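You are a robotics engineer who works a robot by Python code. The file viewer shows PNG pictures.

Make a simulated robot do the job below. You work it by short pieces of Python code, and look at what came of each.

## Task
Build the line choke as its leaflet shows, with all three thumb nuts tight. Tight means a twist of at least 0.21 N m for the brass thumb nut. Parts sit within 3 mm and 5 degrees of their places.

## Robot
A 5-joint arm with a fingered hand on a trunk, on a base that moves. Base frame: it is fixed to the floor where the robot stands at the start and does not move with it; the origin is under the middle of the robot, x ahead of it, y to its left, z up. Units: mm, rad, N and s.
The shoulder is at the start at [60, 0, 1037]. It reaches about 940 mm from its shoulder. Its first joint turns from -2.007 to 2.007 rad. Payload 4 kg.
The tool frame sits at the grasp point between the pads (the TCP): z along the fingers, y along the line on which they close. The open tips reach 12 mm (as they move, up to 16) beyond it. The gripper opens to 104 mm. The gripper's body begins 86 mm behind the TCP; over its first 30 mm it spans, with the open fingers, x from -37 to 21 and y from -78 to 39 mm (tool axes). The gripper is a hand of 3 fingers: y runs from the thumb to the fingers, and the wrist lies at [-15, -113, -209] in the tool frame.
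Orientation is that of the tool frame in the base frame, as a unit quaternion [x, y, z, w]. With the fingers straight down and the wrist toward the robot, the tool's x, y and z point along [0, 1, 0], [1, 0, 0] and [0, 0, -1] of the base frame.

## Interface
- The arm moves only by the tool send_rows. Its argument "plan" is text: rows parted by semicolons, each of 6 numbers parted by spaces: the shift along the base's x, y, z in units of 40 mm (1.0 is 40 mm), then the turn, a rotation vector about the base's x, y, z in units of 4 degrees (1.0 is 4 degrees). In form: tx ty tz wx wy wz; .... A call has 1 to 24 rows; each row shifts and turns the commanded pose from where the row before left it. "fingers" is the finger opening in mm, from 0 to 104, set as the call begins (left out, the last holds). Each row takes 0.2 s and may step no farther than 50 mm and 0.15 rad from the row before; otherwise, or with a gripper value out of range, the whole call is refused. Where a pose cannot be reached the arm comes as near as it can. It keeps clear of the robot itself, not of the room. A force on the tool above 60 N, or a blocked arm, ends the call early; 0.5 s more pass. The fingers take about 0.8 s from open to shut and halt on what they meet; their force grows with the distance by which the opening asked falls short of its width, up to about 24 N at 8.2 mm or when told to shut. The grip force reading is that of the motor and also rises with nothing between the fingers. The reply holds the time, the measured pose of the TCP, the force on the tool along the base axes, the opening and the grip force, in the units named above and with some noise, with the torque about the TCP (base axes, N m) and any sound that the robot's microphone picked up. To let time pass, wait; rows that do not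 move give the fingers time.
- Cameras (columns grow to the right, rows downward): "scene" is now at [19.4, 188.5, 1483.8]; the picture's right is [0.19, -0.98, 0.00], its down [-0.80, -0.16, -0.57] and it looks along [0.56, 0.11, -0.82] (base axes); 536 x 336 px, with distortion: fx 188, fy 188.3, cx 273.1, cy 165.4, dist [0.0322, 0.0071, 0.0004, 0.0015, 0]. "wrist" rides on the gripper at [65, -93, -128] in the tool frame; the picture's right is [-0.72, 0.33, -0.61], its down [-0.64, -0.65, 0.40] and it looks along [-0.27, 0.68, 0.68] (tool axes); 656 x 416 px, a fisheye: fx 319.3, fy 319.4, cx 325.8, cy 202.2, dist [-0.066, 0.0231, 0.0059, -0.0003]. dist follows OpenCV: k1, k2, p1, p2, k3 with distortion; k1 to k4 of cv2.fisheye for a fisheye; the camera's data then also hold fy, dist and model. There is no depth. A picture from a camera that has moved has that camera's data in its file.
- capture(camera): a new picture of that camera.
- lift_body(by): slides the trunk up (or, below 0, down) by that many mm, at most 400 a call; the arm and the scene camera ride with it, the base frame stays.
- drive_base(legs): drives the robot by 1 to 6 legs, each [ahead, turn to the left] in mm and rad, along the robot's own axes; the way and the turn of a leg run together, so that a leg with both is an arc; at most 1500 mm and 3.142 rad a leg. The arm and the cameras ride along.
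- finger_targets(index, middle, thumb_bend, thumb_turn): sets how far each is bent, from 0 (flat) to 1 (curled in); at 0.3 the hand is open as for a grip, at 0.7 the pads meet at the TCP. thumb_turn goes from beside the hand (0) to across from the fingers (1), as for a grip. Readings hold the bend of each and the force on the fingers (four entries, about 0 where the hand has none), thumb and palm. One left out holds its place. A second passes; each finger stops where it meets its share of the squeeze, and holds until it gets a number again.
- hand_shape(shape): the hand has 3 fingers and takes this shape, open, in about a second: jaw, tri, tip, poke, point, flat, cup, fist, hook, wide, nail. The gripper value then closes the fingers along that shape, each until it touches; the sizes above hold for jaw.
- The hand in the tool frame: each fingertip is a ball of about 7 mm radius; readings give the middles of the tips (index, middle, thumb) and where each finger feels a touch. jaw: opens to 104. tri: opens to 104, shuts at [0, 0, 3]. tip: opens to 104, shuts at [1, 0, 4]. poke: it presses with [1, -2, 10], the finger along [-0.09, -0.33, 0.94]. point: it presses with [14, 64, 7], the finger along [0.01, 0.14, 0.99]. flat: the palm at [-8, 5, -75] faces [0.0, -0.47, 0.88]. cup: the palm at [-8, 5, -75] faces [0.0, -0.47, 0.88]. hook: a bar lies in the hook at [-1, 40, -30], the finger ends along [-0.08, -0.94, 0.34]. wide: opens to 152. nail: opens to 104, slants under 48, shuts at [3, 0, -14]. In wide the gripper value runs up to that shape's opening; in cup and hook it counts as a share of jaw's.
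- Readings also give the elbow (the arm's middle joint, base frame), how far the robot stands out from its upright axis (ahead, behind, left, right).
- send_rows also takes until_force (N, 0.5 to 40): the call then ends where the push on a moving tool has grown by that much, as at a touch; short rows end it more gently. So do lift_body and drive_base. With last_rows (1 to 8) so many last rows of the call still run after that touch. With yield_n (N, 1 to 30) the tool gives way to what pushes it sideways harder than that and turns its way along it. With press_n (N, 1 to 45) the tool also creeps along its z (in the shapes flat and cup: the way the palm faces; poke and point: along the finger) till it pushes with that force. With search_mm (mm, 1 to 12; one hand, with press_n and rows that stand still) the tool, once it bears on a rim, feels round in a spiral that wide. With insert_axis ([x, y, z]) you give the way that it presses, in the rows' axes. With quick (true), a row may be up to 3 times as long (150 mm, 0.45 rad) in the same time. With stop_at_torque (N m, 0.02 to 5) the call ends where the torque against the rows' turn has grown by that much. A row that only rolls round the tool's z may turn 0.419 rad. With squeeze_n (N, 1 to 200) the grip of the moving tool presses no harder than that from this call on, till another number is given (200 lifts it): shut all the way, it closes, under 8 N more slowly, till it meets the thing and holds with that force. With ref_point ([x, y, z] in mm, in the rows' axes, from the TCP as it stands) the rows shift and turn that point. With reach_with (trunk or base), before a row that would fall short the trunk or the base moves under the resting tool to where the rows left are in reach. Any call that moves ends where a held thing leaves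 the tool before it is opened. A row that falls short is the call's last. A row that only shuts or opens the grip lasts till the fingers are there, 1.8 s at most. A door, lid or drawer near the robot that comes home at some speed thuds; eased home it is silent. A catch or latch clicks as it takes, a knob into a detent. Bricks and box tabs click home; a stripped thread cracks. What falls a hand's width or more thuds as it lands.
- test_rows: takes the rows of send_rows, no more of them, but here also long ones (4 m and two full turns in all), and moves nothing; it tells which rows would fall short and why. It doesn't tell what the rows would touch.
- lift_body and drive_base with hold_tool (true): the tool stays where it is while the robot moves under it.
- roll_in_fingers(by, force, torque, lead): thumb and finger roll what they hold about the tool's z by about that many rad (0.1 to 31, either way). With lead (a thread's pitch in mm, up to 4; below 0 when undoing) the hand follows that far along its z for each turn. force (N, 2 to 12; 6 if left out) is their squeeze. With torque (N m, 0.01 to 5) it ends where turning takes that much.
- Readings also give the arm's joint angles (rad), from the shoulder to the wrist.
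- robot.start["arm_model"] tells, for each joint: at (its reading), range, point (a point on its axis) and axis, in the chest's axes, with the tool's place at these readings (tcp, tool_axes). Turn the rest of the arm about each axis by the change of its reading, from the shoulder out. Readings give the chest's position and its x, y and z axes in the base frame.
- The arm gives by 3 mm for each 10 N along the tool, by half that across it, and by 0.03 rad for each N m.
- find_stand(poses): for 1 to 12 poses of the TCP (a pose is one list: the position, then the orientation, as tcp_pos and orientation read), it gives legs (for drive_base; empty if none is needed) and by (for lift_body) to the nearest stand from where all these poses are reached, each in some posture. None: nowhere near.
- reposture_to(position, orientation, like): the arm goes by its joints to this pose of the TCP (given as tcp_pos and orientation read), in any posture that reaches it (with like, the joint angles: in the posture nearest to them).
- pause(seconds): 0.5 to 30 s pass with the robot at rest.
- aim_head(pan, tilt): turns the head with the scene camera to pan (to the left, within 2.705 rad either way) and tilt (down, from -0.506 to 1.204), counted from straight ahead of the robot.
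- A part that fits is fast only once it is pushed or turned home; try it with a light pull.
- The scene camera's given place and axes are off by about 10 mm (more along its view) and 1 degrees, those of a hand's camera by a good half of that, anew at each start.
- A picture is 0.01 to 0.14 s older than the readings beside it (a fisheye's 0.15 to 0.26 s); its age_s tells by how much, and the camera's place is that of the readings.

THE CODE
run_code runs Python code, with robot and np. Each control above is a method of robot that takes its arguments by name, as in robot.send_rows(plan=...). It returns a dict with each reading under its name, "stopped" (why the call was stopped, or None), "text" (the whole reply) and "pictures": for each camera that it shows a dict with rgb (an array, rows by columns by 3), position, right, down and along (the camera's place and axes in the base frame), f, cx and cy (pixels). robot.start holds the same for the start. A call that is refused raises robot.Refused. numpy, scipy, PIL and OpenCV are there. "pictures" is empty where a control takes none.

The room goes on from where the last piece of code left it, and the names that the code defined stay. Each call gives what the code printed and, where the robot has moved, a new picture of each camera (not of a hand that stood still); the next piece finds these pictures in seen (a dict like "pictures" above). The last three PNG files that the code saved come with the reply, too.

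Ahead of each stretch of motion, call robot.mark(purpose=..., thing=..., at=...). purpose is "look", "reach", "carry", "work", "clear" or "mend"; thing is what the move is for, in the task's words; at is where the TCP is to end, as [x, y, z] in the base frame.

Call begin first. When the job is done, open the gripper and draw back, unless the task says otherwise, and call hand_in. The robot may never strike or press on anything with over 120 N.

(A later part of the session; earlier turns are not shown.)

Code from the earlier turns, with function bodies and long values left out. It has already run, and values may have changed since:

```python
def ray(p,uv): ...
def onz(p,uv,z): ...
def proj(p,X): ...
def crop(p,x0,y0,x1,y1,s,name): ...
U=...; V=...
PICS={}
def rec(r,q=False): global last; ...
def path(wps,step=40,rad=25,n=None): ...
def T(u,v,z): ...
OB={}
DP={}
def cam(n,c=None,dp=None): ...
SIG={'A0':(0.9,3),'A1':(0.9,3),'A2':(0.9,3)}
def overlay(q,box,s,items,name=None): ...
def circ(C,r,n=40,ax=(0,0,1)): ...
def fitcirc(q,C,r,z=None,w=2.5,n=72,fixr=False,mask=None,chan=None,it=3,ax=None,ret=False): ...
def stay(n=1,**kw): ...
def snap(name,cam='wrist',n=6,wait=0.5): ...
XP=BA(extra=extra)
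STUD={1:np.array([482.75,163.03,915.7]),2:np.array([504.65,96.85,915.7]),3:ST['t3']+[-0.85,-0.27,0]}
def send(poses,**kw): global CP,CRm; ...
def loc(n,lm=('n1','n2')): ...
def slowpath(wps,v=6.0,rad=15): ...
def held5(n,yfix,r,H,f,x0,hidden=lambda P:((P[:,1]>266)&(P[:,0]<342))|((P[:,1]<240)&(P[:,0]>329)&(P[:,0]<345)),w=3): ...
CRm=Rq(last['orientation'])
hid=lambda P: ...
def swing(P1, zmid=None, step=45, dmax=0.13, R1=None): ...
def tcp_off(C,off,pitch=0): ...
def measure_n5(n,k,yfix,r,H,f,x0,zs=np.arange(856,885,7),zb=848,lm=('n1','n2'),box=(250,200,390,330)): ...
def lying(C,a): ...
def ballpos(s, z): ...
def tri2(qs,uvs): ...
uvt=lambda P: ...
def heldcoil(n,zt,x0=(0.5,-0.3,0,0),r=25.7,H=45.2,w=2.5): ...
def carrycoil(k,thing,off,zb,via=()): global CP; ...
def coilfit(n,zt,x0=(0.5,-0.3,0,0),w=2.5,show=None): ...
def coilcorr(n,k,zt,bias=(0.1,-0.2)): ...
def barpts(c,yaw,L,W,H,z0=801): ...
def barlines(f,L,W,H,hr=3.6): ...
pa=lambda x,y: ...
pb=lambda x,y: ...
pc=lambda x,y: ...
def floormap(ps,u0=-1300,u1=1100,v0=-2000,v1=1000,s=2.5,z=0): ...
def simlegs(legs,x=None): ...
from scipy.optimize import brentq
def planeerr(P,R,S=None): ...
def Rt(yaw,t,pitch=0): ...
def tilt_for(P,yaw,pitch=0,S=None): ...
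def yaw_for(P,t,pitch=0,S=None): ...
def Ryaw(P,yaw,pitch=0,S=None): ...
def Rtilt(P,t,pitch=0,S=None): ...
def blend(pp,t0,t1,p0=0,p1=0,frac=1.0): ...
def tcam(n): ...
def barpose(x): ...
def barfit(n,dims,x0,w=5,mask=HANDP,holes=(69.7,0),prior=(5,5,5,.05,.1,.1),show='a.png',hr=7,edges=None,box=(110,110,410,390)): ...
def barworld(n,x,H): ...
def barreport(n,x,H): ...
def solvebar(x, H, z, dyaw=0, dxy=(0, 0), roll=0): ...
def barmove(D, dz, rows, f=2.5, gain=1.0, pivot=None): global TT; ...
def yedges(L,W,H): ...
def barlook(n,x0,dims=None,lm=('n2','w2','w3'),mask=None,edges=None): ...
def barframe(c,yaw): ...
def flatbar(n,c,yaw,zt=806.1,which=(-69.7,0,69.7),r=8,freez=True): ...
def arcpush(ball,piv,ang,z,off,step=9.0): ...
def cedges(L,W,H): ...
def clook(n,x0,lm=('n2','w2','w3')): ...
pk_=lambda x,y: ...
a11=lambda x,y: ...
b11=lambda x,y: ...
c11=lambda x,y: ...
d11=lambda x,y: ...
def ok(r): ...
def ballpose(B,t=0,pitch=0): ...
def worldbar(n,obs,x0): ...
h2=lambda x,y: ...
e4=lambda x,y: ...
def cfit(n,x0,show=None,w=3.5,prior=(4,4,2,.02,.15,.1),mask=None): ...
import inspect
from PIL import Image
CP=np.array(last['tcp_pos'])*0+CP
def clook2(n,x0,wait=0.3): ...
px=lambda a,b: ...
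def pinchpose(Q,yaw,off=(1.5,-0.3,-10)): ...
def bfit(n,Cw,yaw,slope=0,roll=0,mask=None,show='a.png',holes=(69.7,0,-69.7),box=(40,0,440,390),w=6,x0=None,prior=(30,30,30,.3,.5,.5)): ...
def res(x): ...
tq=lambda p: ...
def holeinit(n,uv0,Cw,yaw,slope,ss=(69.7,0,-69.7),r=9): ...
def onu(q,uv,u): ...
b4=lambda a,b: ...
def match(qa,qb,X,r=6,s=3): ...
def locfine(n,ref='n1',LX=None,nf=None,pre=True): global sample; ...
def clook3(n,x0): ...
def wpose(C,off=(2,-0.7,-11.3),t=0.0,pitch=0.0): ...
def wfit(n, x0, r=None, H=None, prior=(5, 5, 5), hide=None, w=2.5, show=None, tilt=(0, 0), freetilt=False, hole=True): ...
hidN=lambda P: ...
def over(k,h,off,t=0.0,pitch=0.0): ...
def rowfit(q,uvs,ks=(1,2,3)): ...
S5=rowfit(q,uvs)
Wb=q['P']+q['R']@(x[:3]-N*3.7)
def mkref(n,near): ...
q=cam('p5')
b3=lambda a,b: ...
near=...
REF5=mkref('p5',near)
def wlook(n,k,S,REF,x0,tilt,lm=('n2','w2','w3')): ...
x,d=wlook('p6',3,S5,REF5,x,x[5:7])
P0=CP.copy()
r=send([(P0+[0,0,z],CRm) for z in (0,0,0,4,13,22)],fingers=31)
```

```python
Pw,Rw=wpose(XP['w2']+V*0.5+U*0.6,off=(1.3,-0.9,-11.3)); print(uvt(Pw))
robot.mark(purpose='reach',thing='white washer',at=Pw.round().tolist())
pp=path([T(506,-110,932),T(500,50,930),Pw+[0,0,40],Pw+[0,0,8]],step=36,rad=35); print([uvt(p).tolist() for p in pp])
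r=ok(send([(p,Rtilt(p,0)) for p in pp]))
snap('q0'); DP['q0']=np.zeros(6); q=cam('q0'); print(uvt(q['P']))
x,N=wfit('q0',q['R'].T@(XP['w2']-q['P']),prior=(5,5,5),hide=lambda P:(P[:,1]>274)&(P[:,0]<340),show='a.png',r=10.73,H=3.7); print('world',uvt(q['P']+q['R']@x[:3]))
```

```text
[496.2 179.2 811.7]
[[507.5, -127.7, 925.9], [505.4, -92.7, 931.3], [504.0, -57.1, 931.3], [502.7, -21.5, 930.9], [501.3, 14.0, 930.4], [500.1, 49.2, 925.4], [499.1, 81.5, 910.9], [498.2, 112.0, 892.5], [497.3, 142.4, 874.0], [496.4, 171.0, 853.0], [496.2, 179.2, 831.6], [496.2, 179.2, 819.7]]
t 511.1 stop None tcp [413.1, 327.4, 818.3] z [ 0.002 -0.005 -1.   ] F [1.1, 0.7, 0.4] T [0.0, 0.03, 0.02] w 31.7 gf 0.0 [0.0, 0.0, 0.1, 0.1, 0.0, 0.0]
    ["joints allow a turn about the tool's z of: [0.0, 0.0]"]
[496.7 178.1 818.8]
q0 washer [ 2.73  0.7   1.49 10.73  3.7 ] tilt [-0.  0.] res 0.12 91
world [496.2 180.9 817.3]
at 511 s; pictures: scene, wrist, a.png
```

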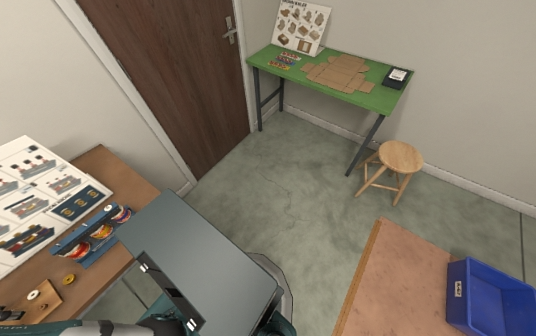

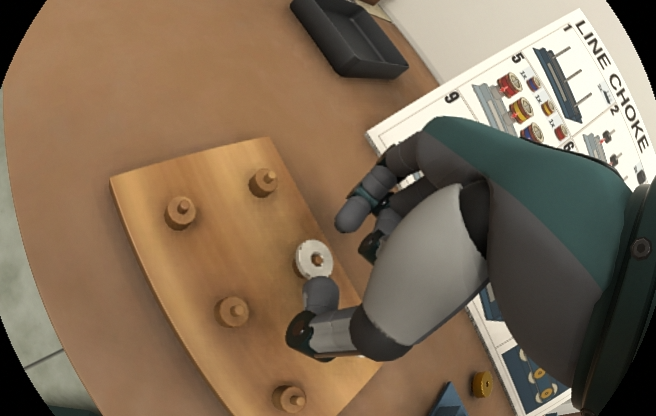

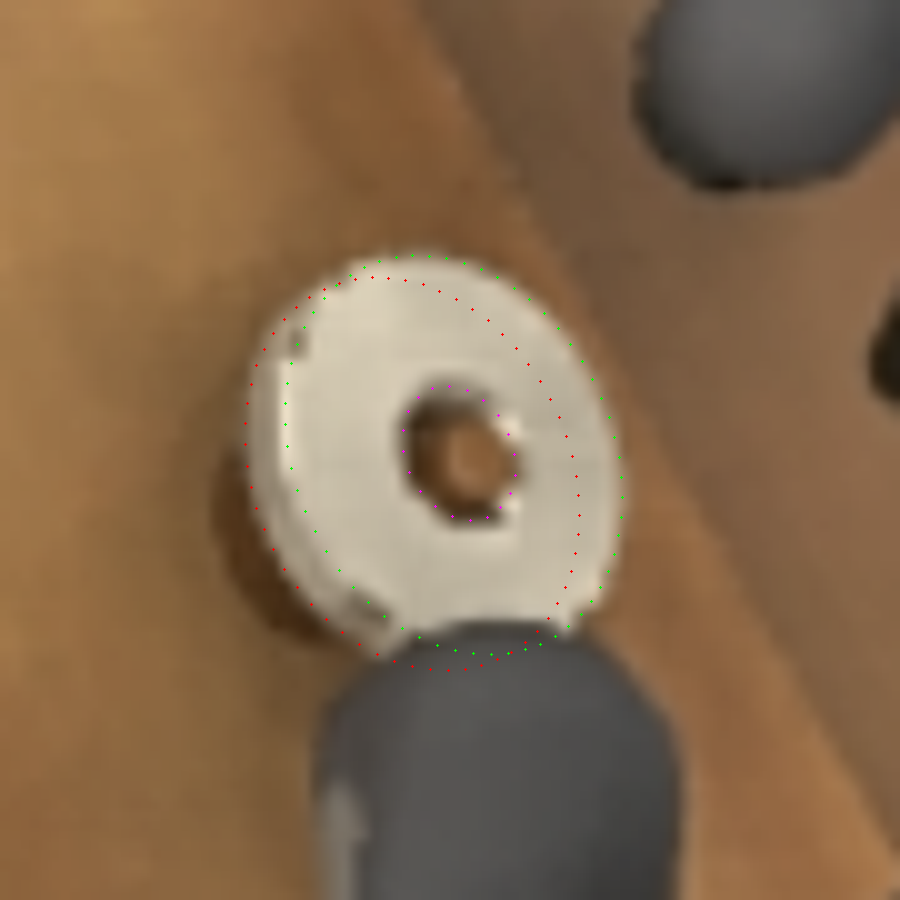

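```python
PED={'r1':T(442.8,229.5,0),'r2':T(442.4,179.8,0),'r3':T(442.0,130.1,0),'w1':T(494.7,229.3,0),'w2':T(494.3,179.5,0),'w3':T(493.9,129.8,0)}
def pedfit(n,keys,z0=819,show='b.png'):
    q=cam(n); C={k:fitcirc(q,PED[k]+[0,0,z0],6.7,w=2.2,it=4)[0] for k in keys}; uv={k:proj(q,C[k]) for k in keys}
    A=np.array([PED[k][:2] for k in keys]); A0=A-A.mean(0)
    def sc(z):
        B=np.array([onz(q,uv[k],z)[:2] for k in keys]); B0=B-B.mean(0); return np.linalg.norm(B0)/np.linalg.norm(A0)-1
    z=brentq(sc,805,835); B=np.array([onz(q,uv[k],z)[:2] for k in keys]); print('pedestal top z',round(z,2),'offsets',[uvt(np.r_[b-a,0])[:2].tolist() for a,b in zip(A,B)])
    if show: overlay(q,(130,130,400,416),4,[(circ(C[k],6.7,30),(0,255,0)) for k in keys],show)
    return z
zp2=pedfit('p2',('r1','r2'),show=None)
zp=pedfit('q0',('r1','r2','r3','w1'))
q=cam('q0')
for zt in (821,822,823):
    x0=q['R'].T@(np.r_[XP['w2'][:2],zt]-q['P']); x,N=wfit('q0',x0,prior=(5,5,.01),hide=lambda P:(P[:,1]>274)&(P[:,0]<340)); print('world',uvt(q['P']+q['R']@x[:3]))
```

```text
pedestal top z 818.74 offsets [[0.2, 1.0], [0.0, 1.0]]
pedestal top z 816.96 offsets [[-0.2, -0.0], [-0.4, 1.3], [-1.4, -0.7], [-1.4, -0.0]]
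q0 washer [ 4.52 -2.14 -2.23 10.53  3.16] tilt [-0. -0.] res 0.09 90
world [492.8 181.3 821. ]
q0 washer [ 4.99 -2.83 -3.23 10.42  3.19] tilt [-0. -0.] res 0.09 89
world [492.  181.4 822. ]
q0 washer [ 5.45 -3.57 -4.23 10.35  3.11] tilt [-0. -0.] res 0.09 90
world [491.1 181.5 823. ]
at 511 s; pictures: b.png
```

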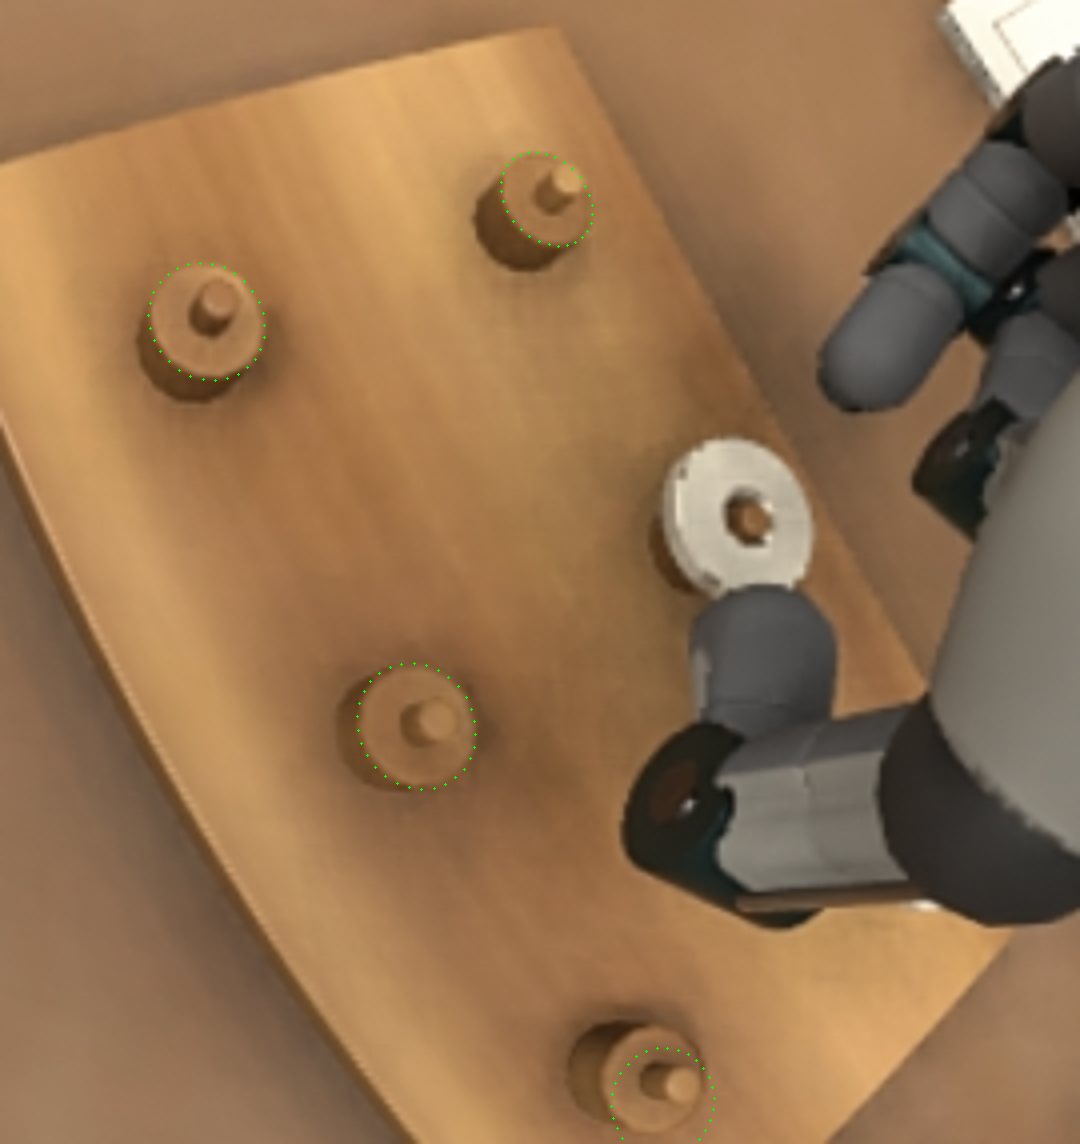

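```python
r=rec(robot.pause(seconds=0.5))
snap('q1',wait=0); DP['q1']=np.zeros(6); q=cam('q1'); print(uvt(q['P']))
x,N=wfit('q1',q['R'].T@(XP['w2']-q['P']),prior=(5,5,5),hide=lambda P:(P[:,1]>274)&(P[:,0]<340),show='a.png',r=10.73,H=3.7); print('world',uvt(q['P']+q['R']@x[:3]))
zp=pedfit('q1',('r1','r2','w1'))
```

```text
t 511.6 stop None tcp [412.8, 327.3, 818.7] z [ 0.003 -0.003 -1.   ] F [0.0, 0.7, 0.2] T [0.04, 0.03, 0.01] w 31.7 gf 0.0 [0.1, 0.0, 0.0, 0.0, 0.0, 0.1]
    ['mean force: [0.06, 0.27, 0.05]']
[496.5 178.1 819.2]
q1 washer [ 2.43  0.62 -2.88 10.73  3.7 ] tilt [-0. -0.] res 0.09 96
world [495.9 180.6 822. ]
pedestal top z 818.75 offsets [[0.9, 0.5], [0.7, 0.5], [0.9, 0.4]]
at 512 s; pictures: scene, wrist, a.png, b.png
```

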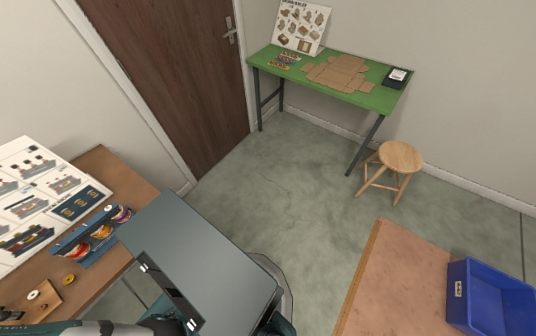

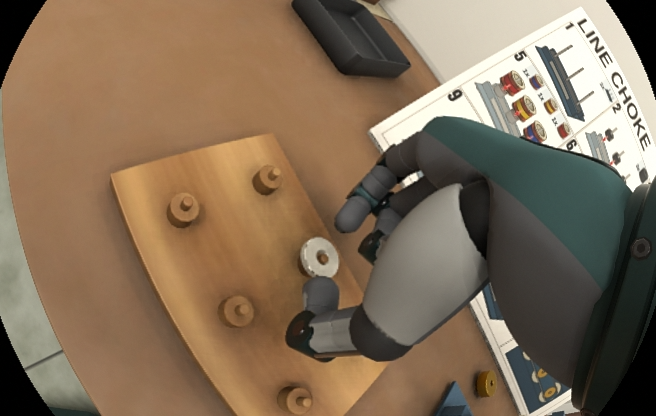

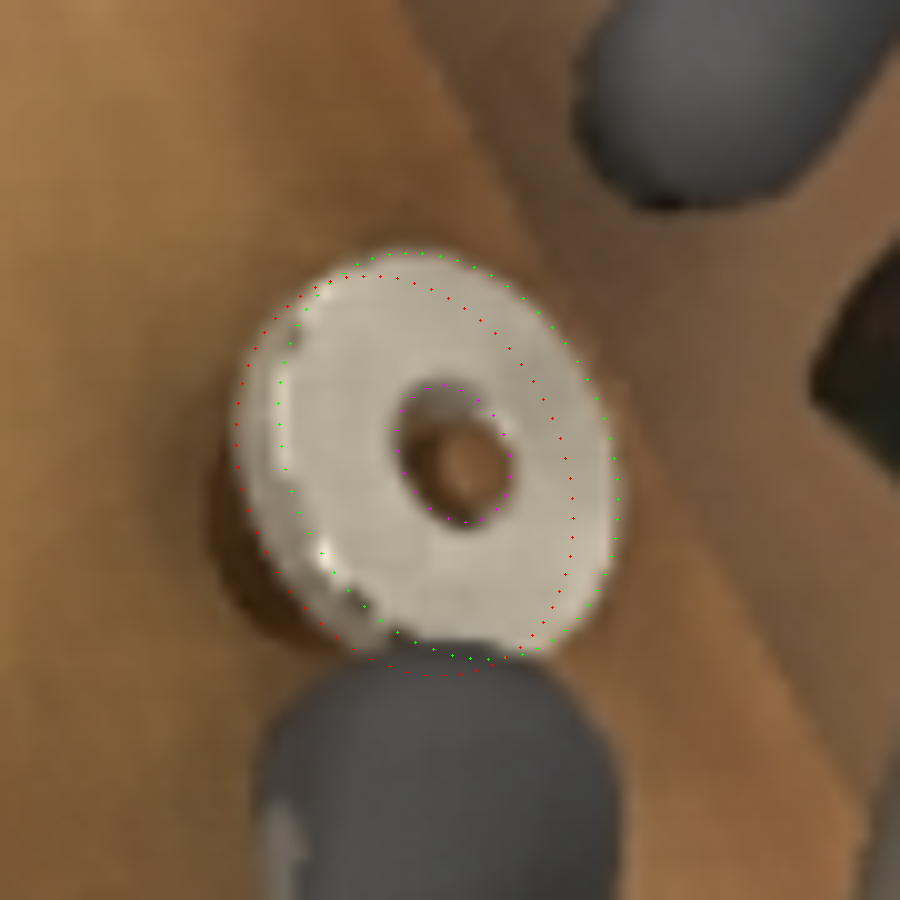

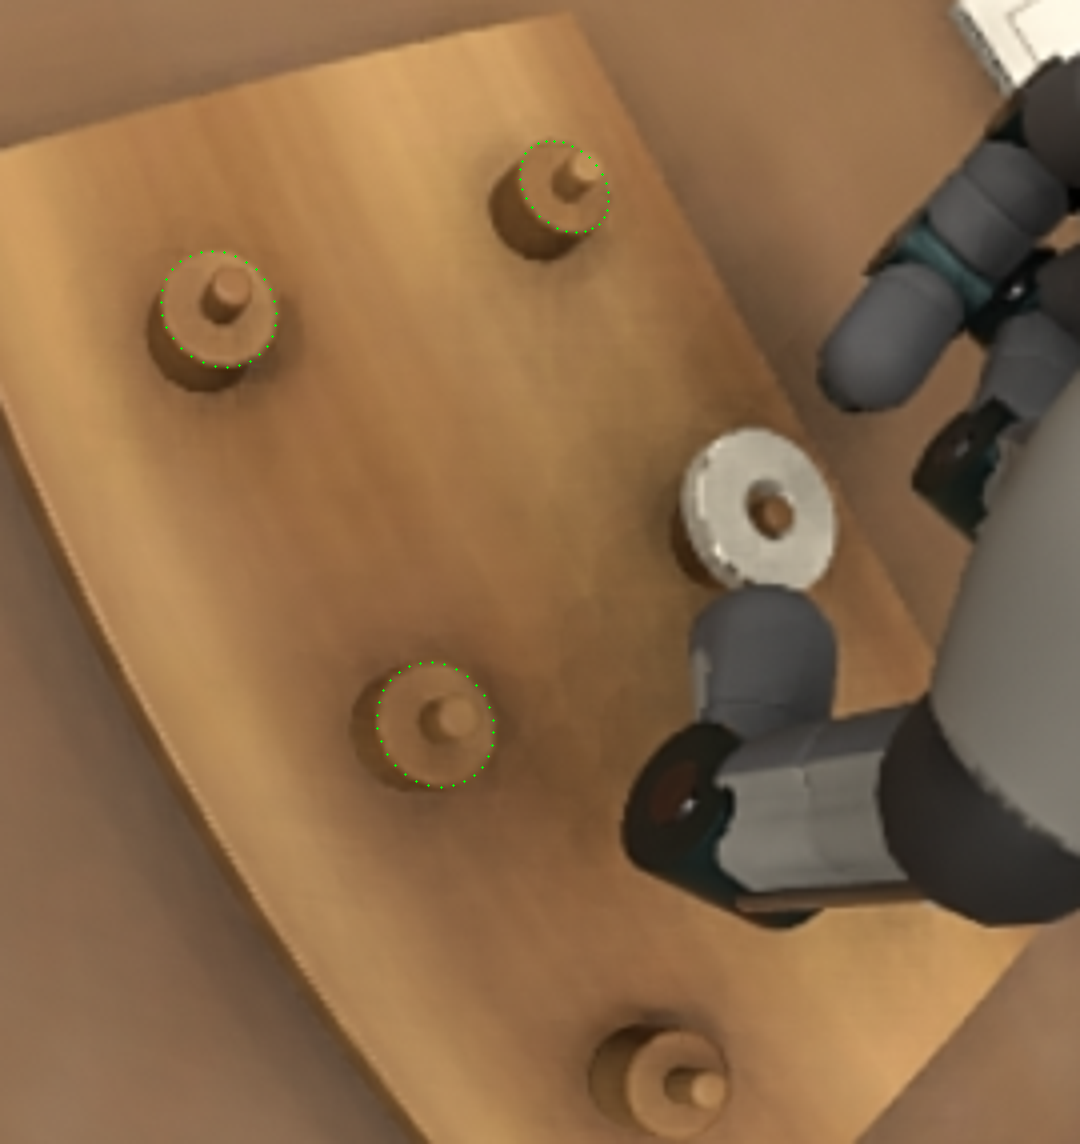

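```python
d=q['R']@(x[:3]-np.array([1.4,-0.9,-11.3])); P0=CP.copy()
r=ok(send([(P0+d*np.array([a,a,b]),CRm) for a,b in ((.7,.35),(1,.8),(1,1),(1,1))]))
snap('q2',wait=0); DP['q2']=np.zeros(6); q=cam('q2')
x,N=wfit('q2',np.array([1.4,-0.9,-11.3]),prior=(5,5,5),hide=lambda P:(P[:,1]>274)&(P[:,0]<340),show='a.png',r=10.73,H=3.7); print('world',uvt(q['P']+q['R']@x[:3]))
zp=pedfit('q2',('r1','r2','w1'),show=None)
```

```text
t 512.8 stop None tcp [412.2, 331.8, 812.0] z [ 0.    -0.004 -1.   ] F [-0.8, -1.0, 0.2] T [-0.01, 0.02, 0.01] w 31.7 gf 0.1 [0.0, 0.1, 0.0, 0.0, 0.1, 0.0]
    ["joints allow a turn about the tool's z of: [0.0, 0.0]"]
q2 washer [  1.19  -1.3  -11.54  10.73   3.7 ] tilt [-0.  0.] res 0.12 101
world [495.4 181.7 822.2]
pedestal top z 818.15 offsets [[0.8, 1.8], [0.6, 1.7], [0.6, 1.9]]
at 513 s; pictures: scene, wrist, a.png
```

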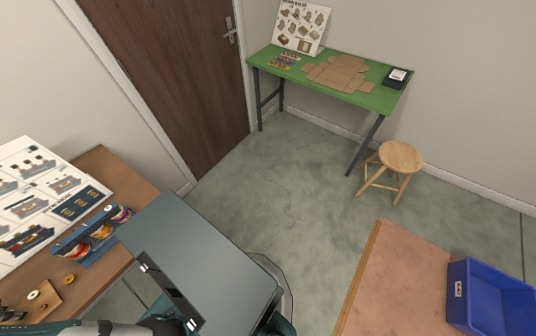

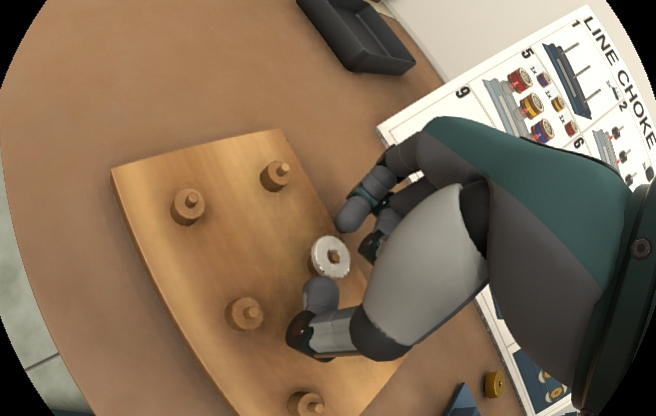

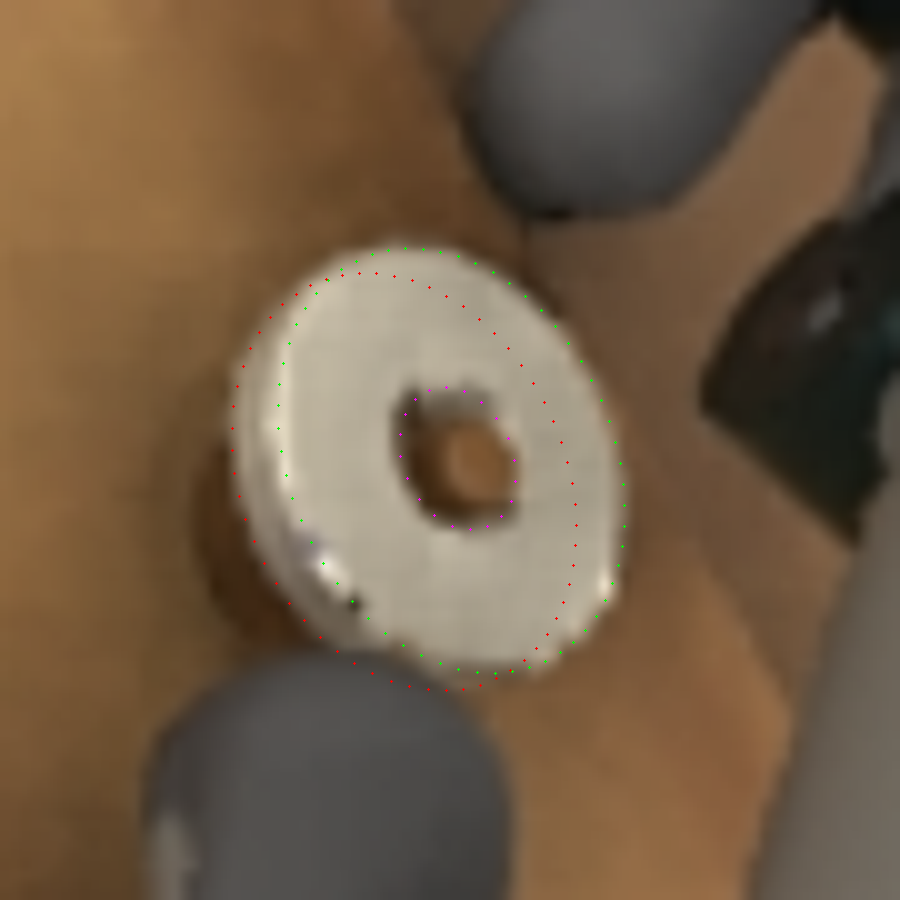

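```python
r=ok(stay(7,fingers=13,squeeze_n=7)); print(r.get('touch'),r['fingertips'])
assert r['finger forces'][0]>3 and r['finger forces'][4]>3
robot.mark(purpose='carry',thing='white washer',at=(STUD[2]+[0,0,-4]).round().tolist())
P0=CP.copy()
r=ok(send([(P0+[0,0,z],CRm) for z in (2,6,12,19,25)])); print(r.get('touch'),r['fingertips'])
snap('q3',n=4,wait=0); DP['q3']=np.zeros(6)
x,N=wfit('q3',np.array([1.2,-1.0,-11]),prior=(5,.01,5),hide=hidN,show='a.png',r=10.73,H=3.7,freetilt=True)
```

```text
t 515.1 stop None tcp [413.0, 330.7, 812.3] z [ 0.    -0.004 -1.   ] F [-0.3, -2.3, 3.2] T [-0.01, 0.01, 0.0] w 15.2 gf 7.2 [7.4, 0.0, 0.0, 0.1, 8.0, 0.0]
    ['mean force: [-0.17, -0.67, 1.32]', 'touch: [[2.1, 9.8, -11.6], -, [3.0, -11.1, -8.7]]', "joints allow a turn about the tool's z of: [0.0, 0.0]"]
[[2.1, 9.8, -11.6], None, [3.0, -11.1, -8.7]] [[2.5, 14.1, -13.6], [-9.4, -2.6, -58.6], [2.3, -15.8, -14.8]]
t 516.6 stop None tcp [413.6, 331.5, 835.9] z [ 0.    -0.004 -1.   ] F [0.4, -0.2, -0.2] T [0.01, 0.02, -0.01] w 14.4 gf 4.5 [5.7, 0.0, 0.0, 0.0, 5.0, 0.0]
    ['touch: [[2.5, 9.4, -10.7], -, [2.0, -10.8, -7.4]]', "joints allow a turn about the tool's z of: [0.0, 0.0]"]
[[2.5, 9.4, -10.7], None, [2.0, -10.8, -7.4]] [[2.5, 14.1, -13.6], [-9.4, -2.6, -58.6], [3.0, -16.5, -13.8]]
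q3 washer [  1.9   -1.   -11.06  10.73   3.7 ] tilt [ 4.9 -1.2] res 0.23 67
at 517 s; pictures: scene, wrist, a.png
```

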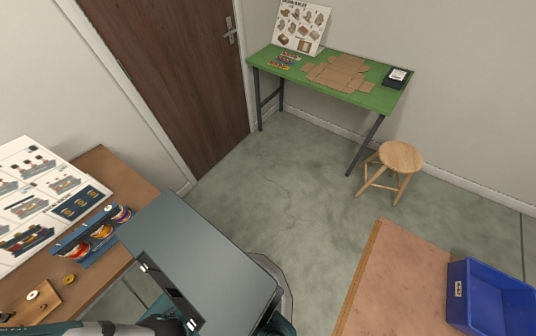

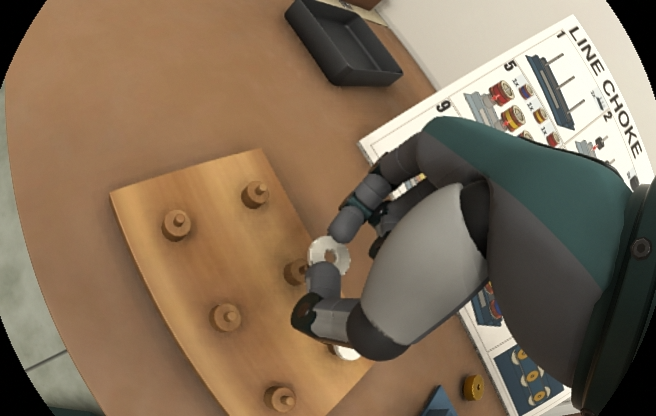

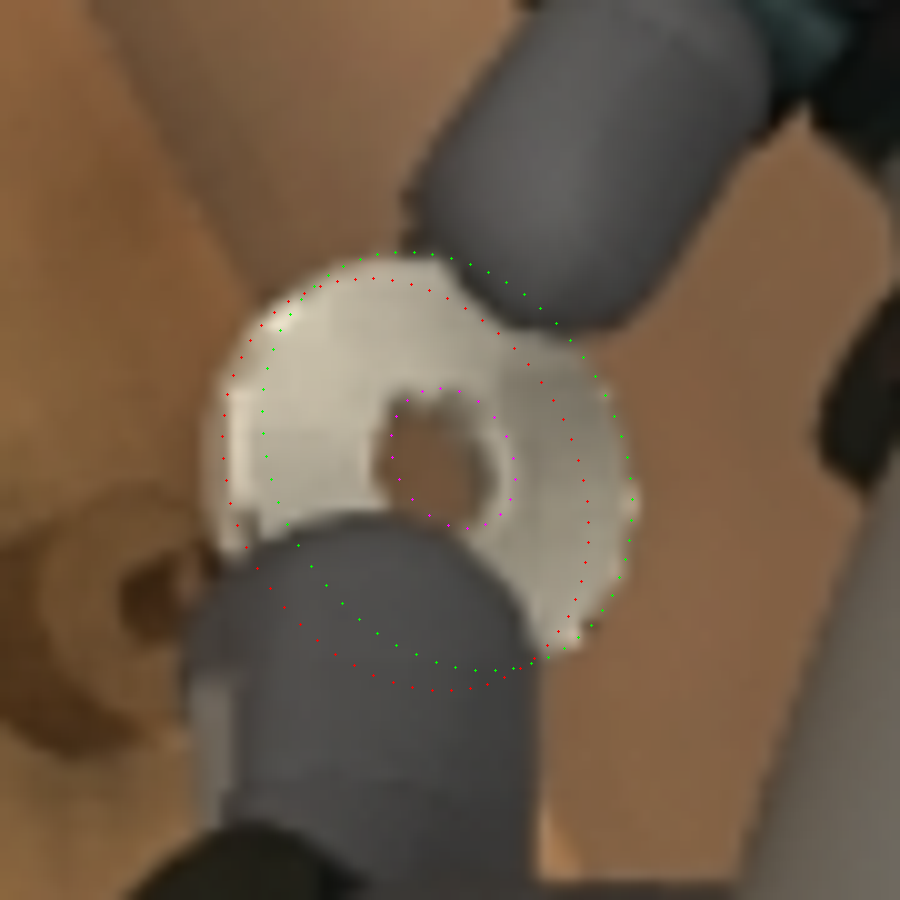

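```python
for tl in ((0.25,0),(0.35,-0.1),(0.2,-0.2)):
    x,N=wfit('q3',np.array([2.3,-1.0,-10.3]),prior=(5,.01,5),hide=hidN,show='a.png',r=10.73,H=3.7,freetilt=True,tilt=tl)
```

```text
q3 washer [  1.94  -1.   -11.06  10.73   3.7 ] tilt [ 5.1 -0.9] res 0.25 68
q3 washer [  1.92  -1.   -10.9   10.73   3.7 ] tilt [ 5.7 -1.7] res 0.24 67
q3 washer [  1.91  -1.   -10.89  10.73   3.7 ] tilt [ 5.6 -1.9] res 0.24 67
at 517 s; pictures: a.png
```

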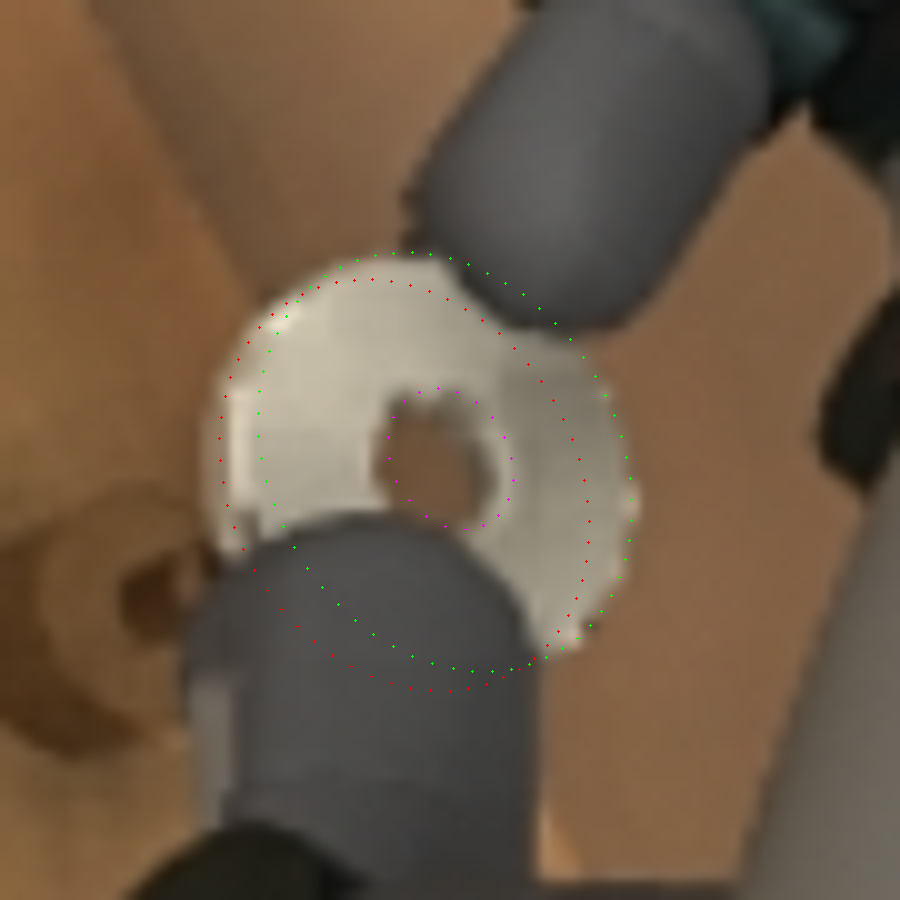

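```python
src=inspect.getsource(wfit).replace("lambda v:v[...,2]*.6+v[...,1]*.4","ff or (lambda v:v[...,2]*.6+v[...,1]*.4)").replace("hole=True)","ff=None)")
exec(src); WSRC=src
chr_=lambda v:np.minimum(v[...,2],105)
for nme,ff in (('ratio',lambda v:v[...,2]/v.sum(-1)),('clip',chr_)):
  for n,x0 in (('p4',[2.75,-1,-10]),('q3',[2.3,-1.0,-10.3])):
    x,N=wfit(n,np.array(x0),prior=(5,.01,5),hide=hidN,show='a.png' if nme=='ratio' else 'b.png',r=10.73,H=3.7,freetilt=True,tilt=(.2,-.1),ff=ff)
```

```text
p4 washer [  3.15  -1.   -10.24  10.73   3.7 ] tilt [5.  0.4] res 0.08 63
q3 washer [  2.54  -1.   -10.27  10.73   3.7 ] tilt [16.9 -4.5] res 0.08 66
p4 washer [  2.98  -1.   -10.12  10.73   3.7 ] tilt [4.1 1.1] res 0.07 66
q3 washer [  2.36  -1.   -10.32  10.73   3.7 ] tilt [14.1 -3.3] res 0.09 67
at 517 s; pictures: a.png, b.png
```

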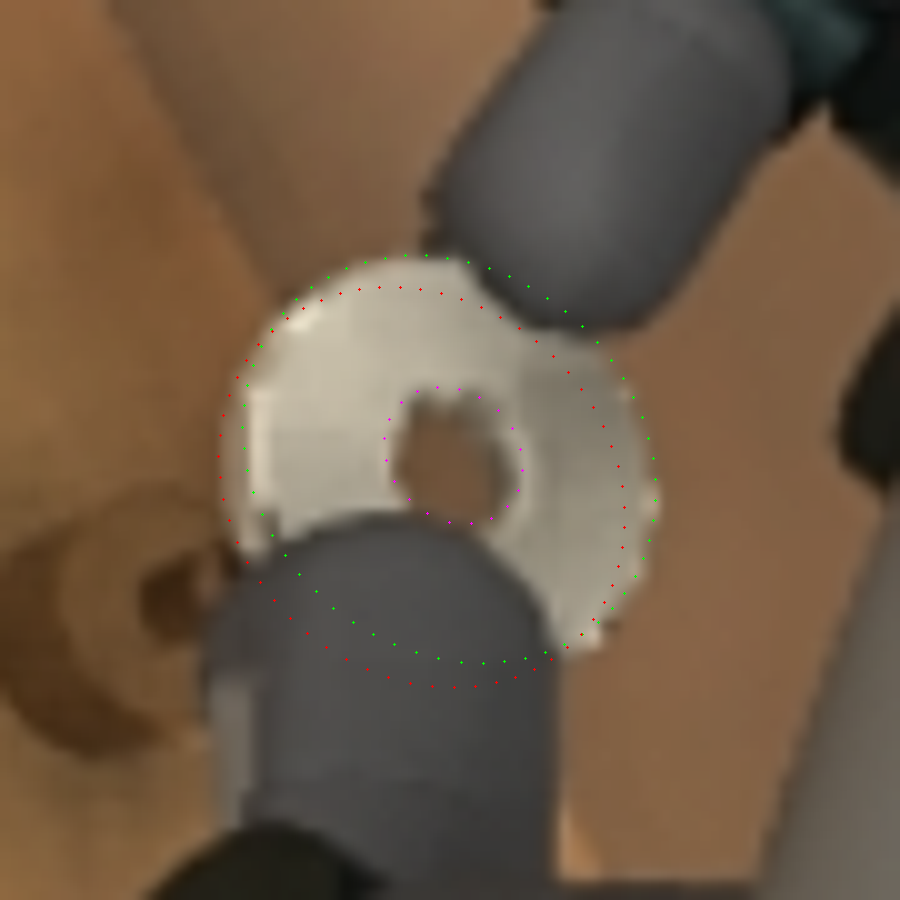

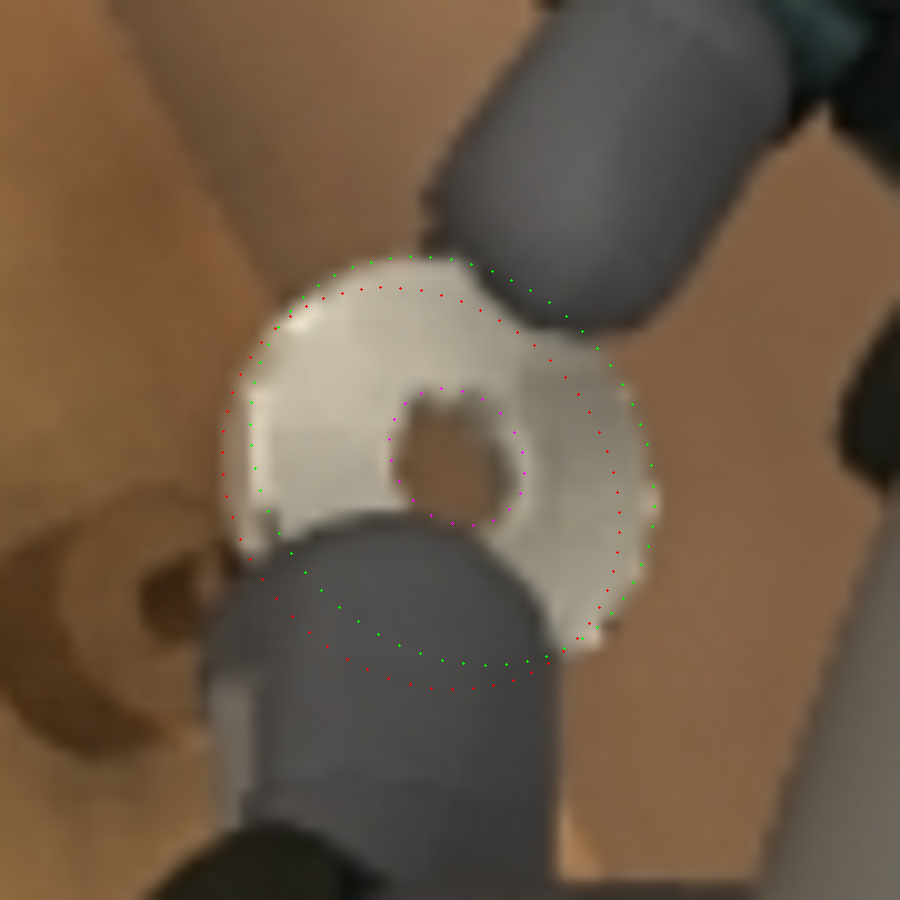

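```python
WB=x[:3]-N*3.7; tw=np.radians(5)
Pa,Ra=over(2,22,WB,tw); print(uvt(Pa))
pp=slowpath([T(498,130,895),T(503,55,935),T(508,-40,936),Pa],v=19.5,rad=50); print(len(pp))
ps=blend(pp,0,tw); r=ok(send(ps+[ps[-1]])); print(r.get('touch'),r['fingertips'])
SIG['q4']=(1.5,4.0); q=loc('q4',('n2','w3')); print(uvt(q['P']))
x,N=wfit('q4',x[:3],prior=(5,.01,5),hide=hidN,r=10.73,H=3.7,freetilt=True,tilt=(.18,-.05),ff=chr_,show='b.png'); print(N)
overlay(q,(150,140,420,350),5,[(circ(STUD[k],2.05,20),(255,0,0)) for k in STUD]+[(circ(STUD[k]-[0,0,14.5],3,20),(255,0,0)) for k in STUD],'a.png')
```

```text
[509.4 -72.6 932.2]
17
t 520.5 stop None tcp [505.2, 95.1, 933.3] z [-0.014  0.082 -0.996] F [0.0, -0.4, 0.1] T [0.01, 0.01, 0.01] w 14.3 gf 4.1 [6.0, 0.0, 0.0, 0.0, 4.8, 0.1]
    ['touch: [[1.7, 9.5, -11.0], -, [0.9, -11.5, -5.9]]', "joints allow a turn about the tool's z of: [0.0, 0.0]"]
[[1.7, 9.5, -11.0], None, [0.9, -11.5, -5.9]] [[2.5, 14.1, -13.6], [-8.6, -3.1, -55.5], [3.0, -16.5, -13.8]]
q4 88 dp [-0.4    1.309  0.27  -2.256  0.048  4.571] rms 0.2813241836958094
[508.8 -70.9 933.6]
q4 washer [  2.4   -1.   -10.12  10.73   3.7 ] tilt [11.1 -5.7] res 0.13 67
[ 0.265 -0.096 -0.959]
at 521 s; pictures: scene, wrist, b.png, a.png
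```

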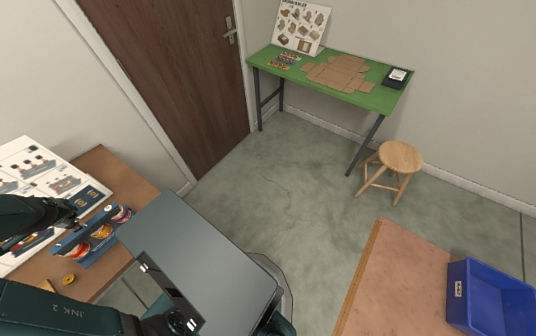

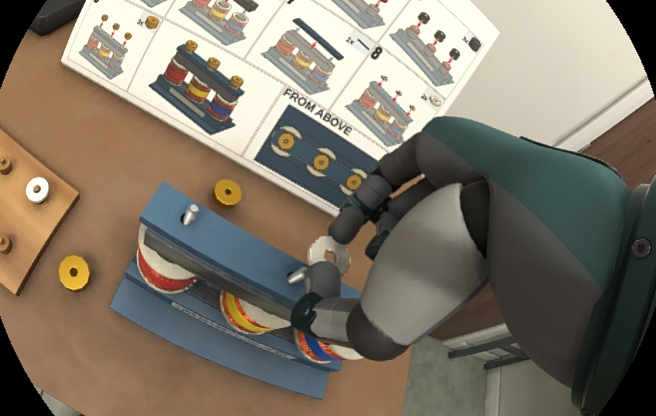

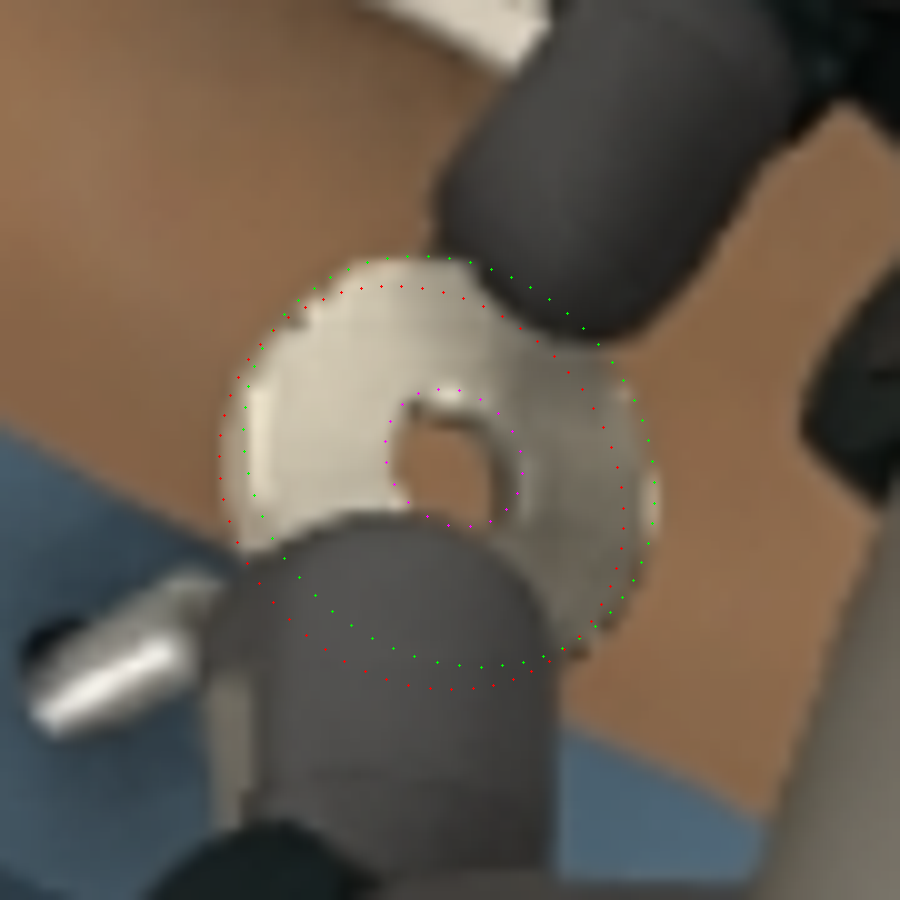

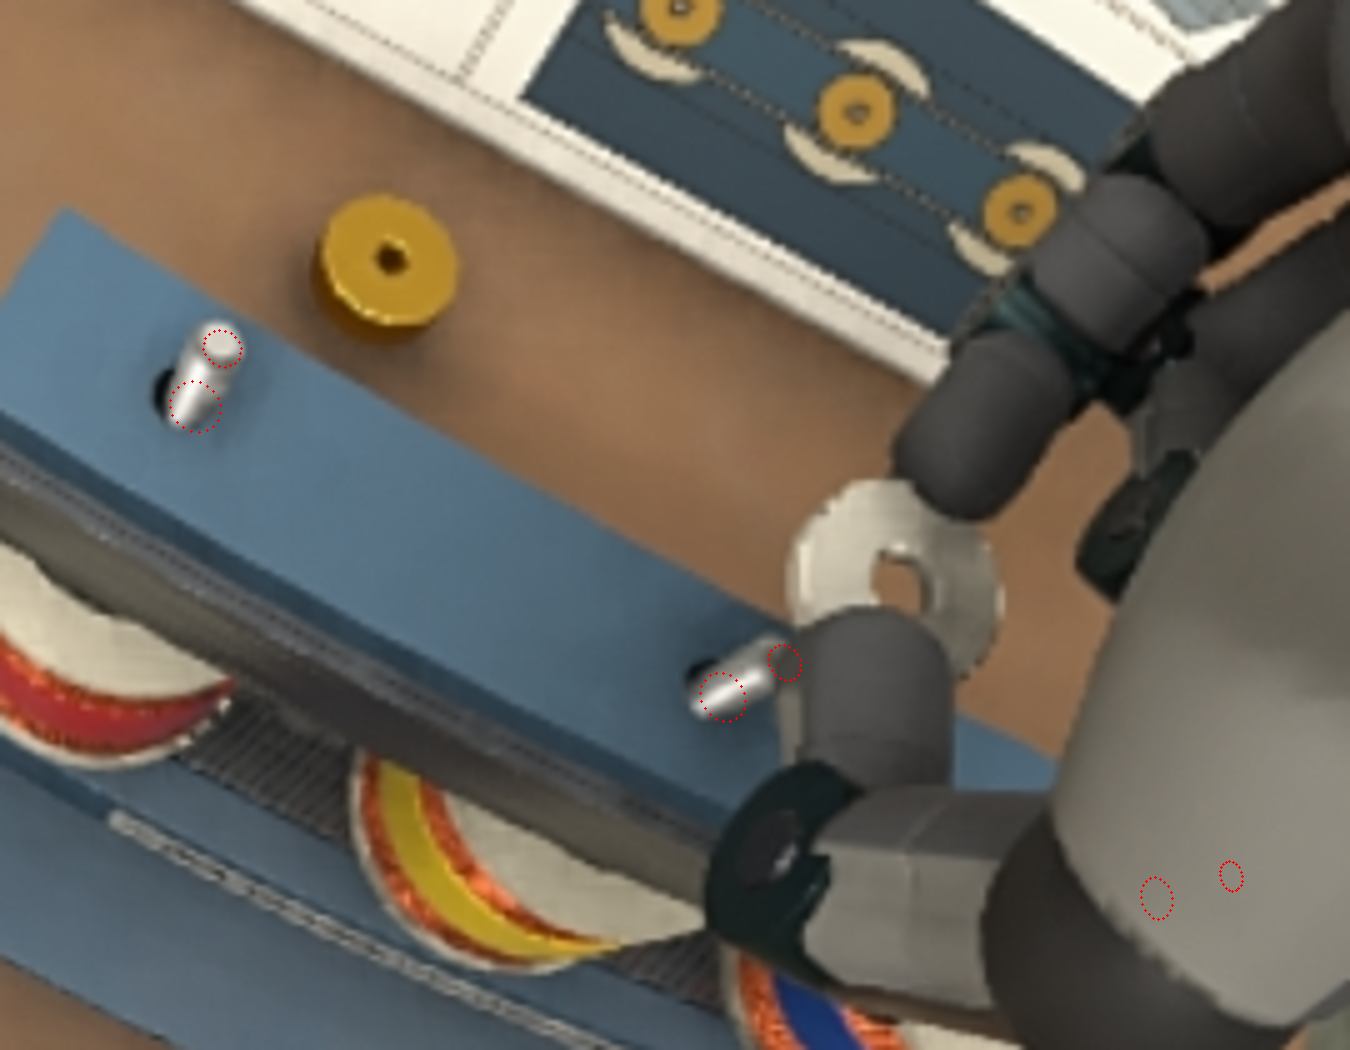

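```python
def studview(n,S,ks,name,hb=15.3):
    q=cam(n); ims=[]
    for k in ks:
        c=proj(q,S[k]-[0,0,7]).round().astype(int); box=(c[0]-18,c[1]-18,c[0]+18,c[1]+18); print(k,box)
        ims.append(overlay(q,box,14,[(circ(S[k],2.05,20),(255,0,0)),(circ(S[k]-[0,0,1],3,28),(0,255,0)),(circ(S[k]-[0,0,hb],3,28),(0,255,0))]))
    Image.fromarray(np.hstack(ims)).save(name)
studview('q4',S5,(1,2),'a.png'); studview('p5',S5,(1,2,3),'b.png')
```

```text
1 (np.int64(173), np.int64(195), np.int64(209), np.int64(231))
2 (np.int64(282), np.int64(256), np.int64(318), np.int64(292))
1 (np.int64(68), np.int64(118), np.int64(104), np.int64(154))
2 (np.int64(168), np.int64(190), np.int64(204), np.int64(226))
3 (np.int64(276), np.int64(255), np.int64(312), np.int64(291))
at 521 s; pictures: a.png, b.png
```

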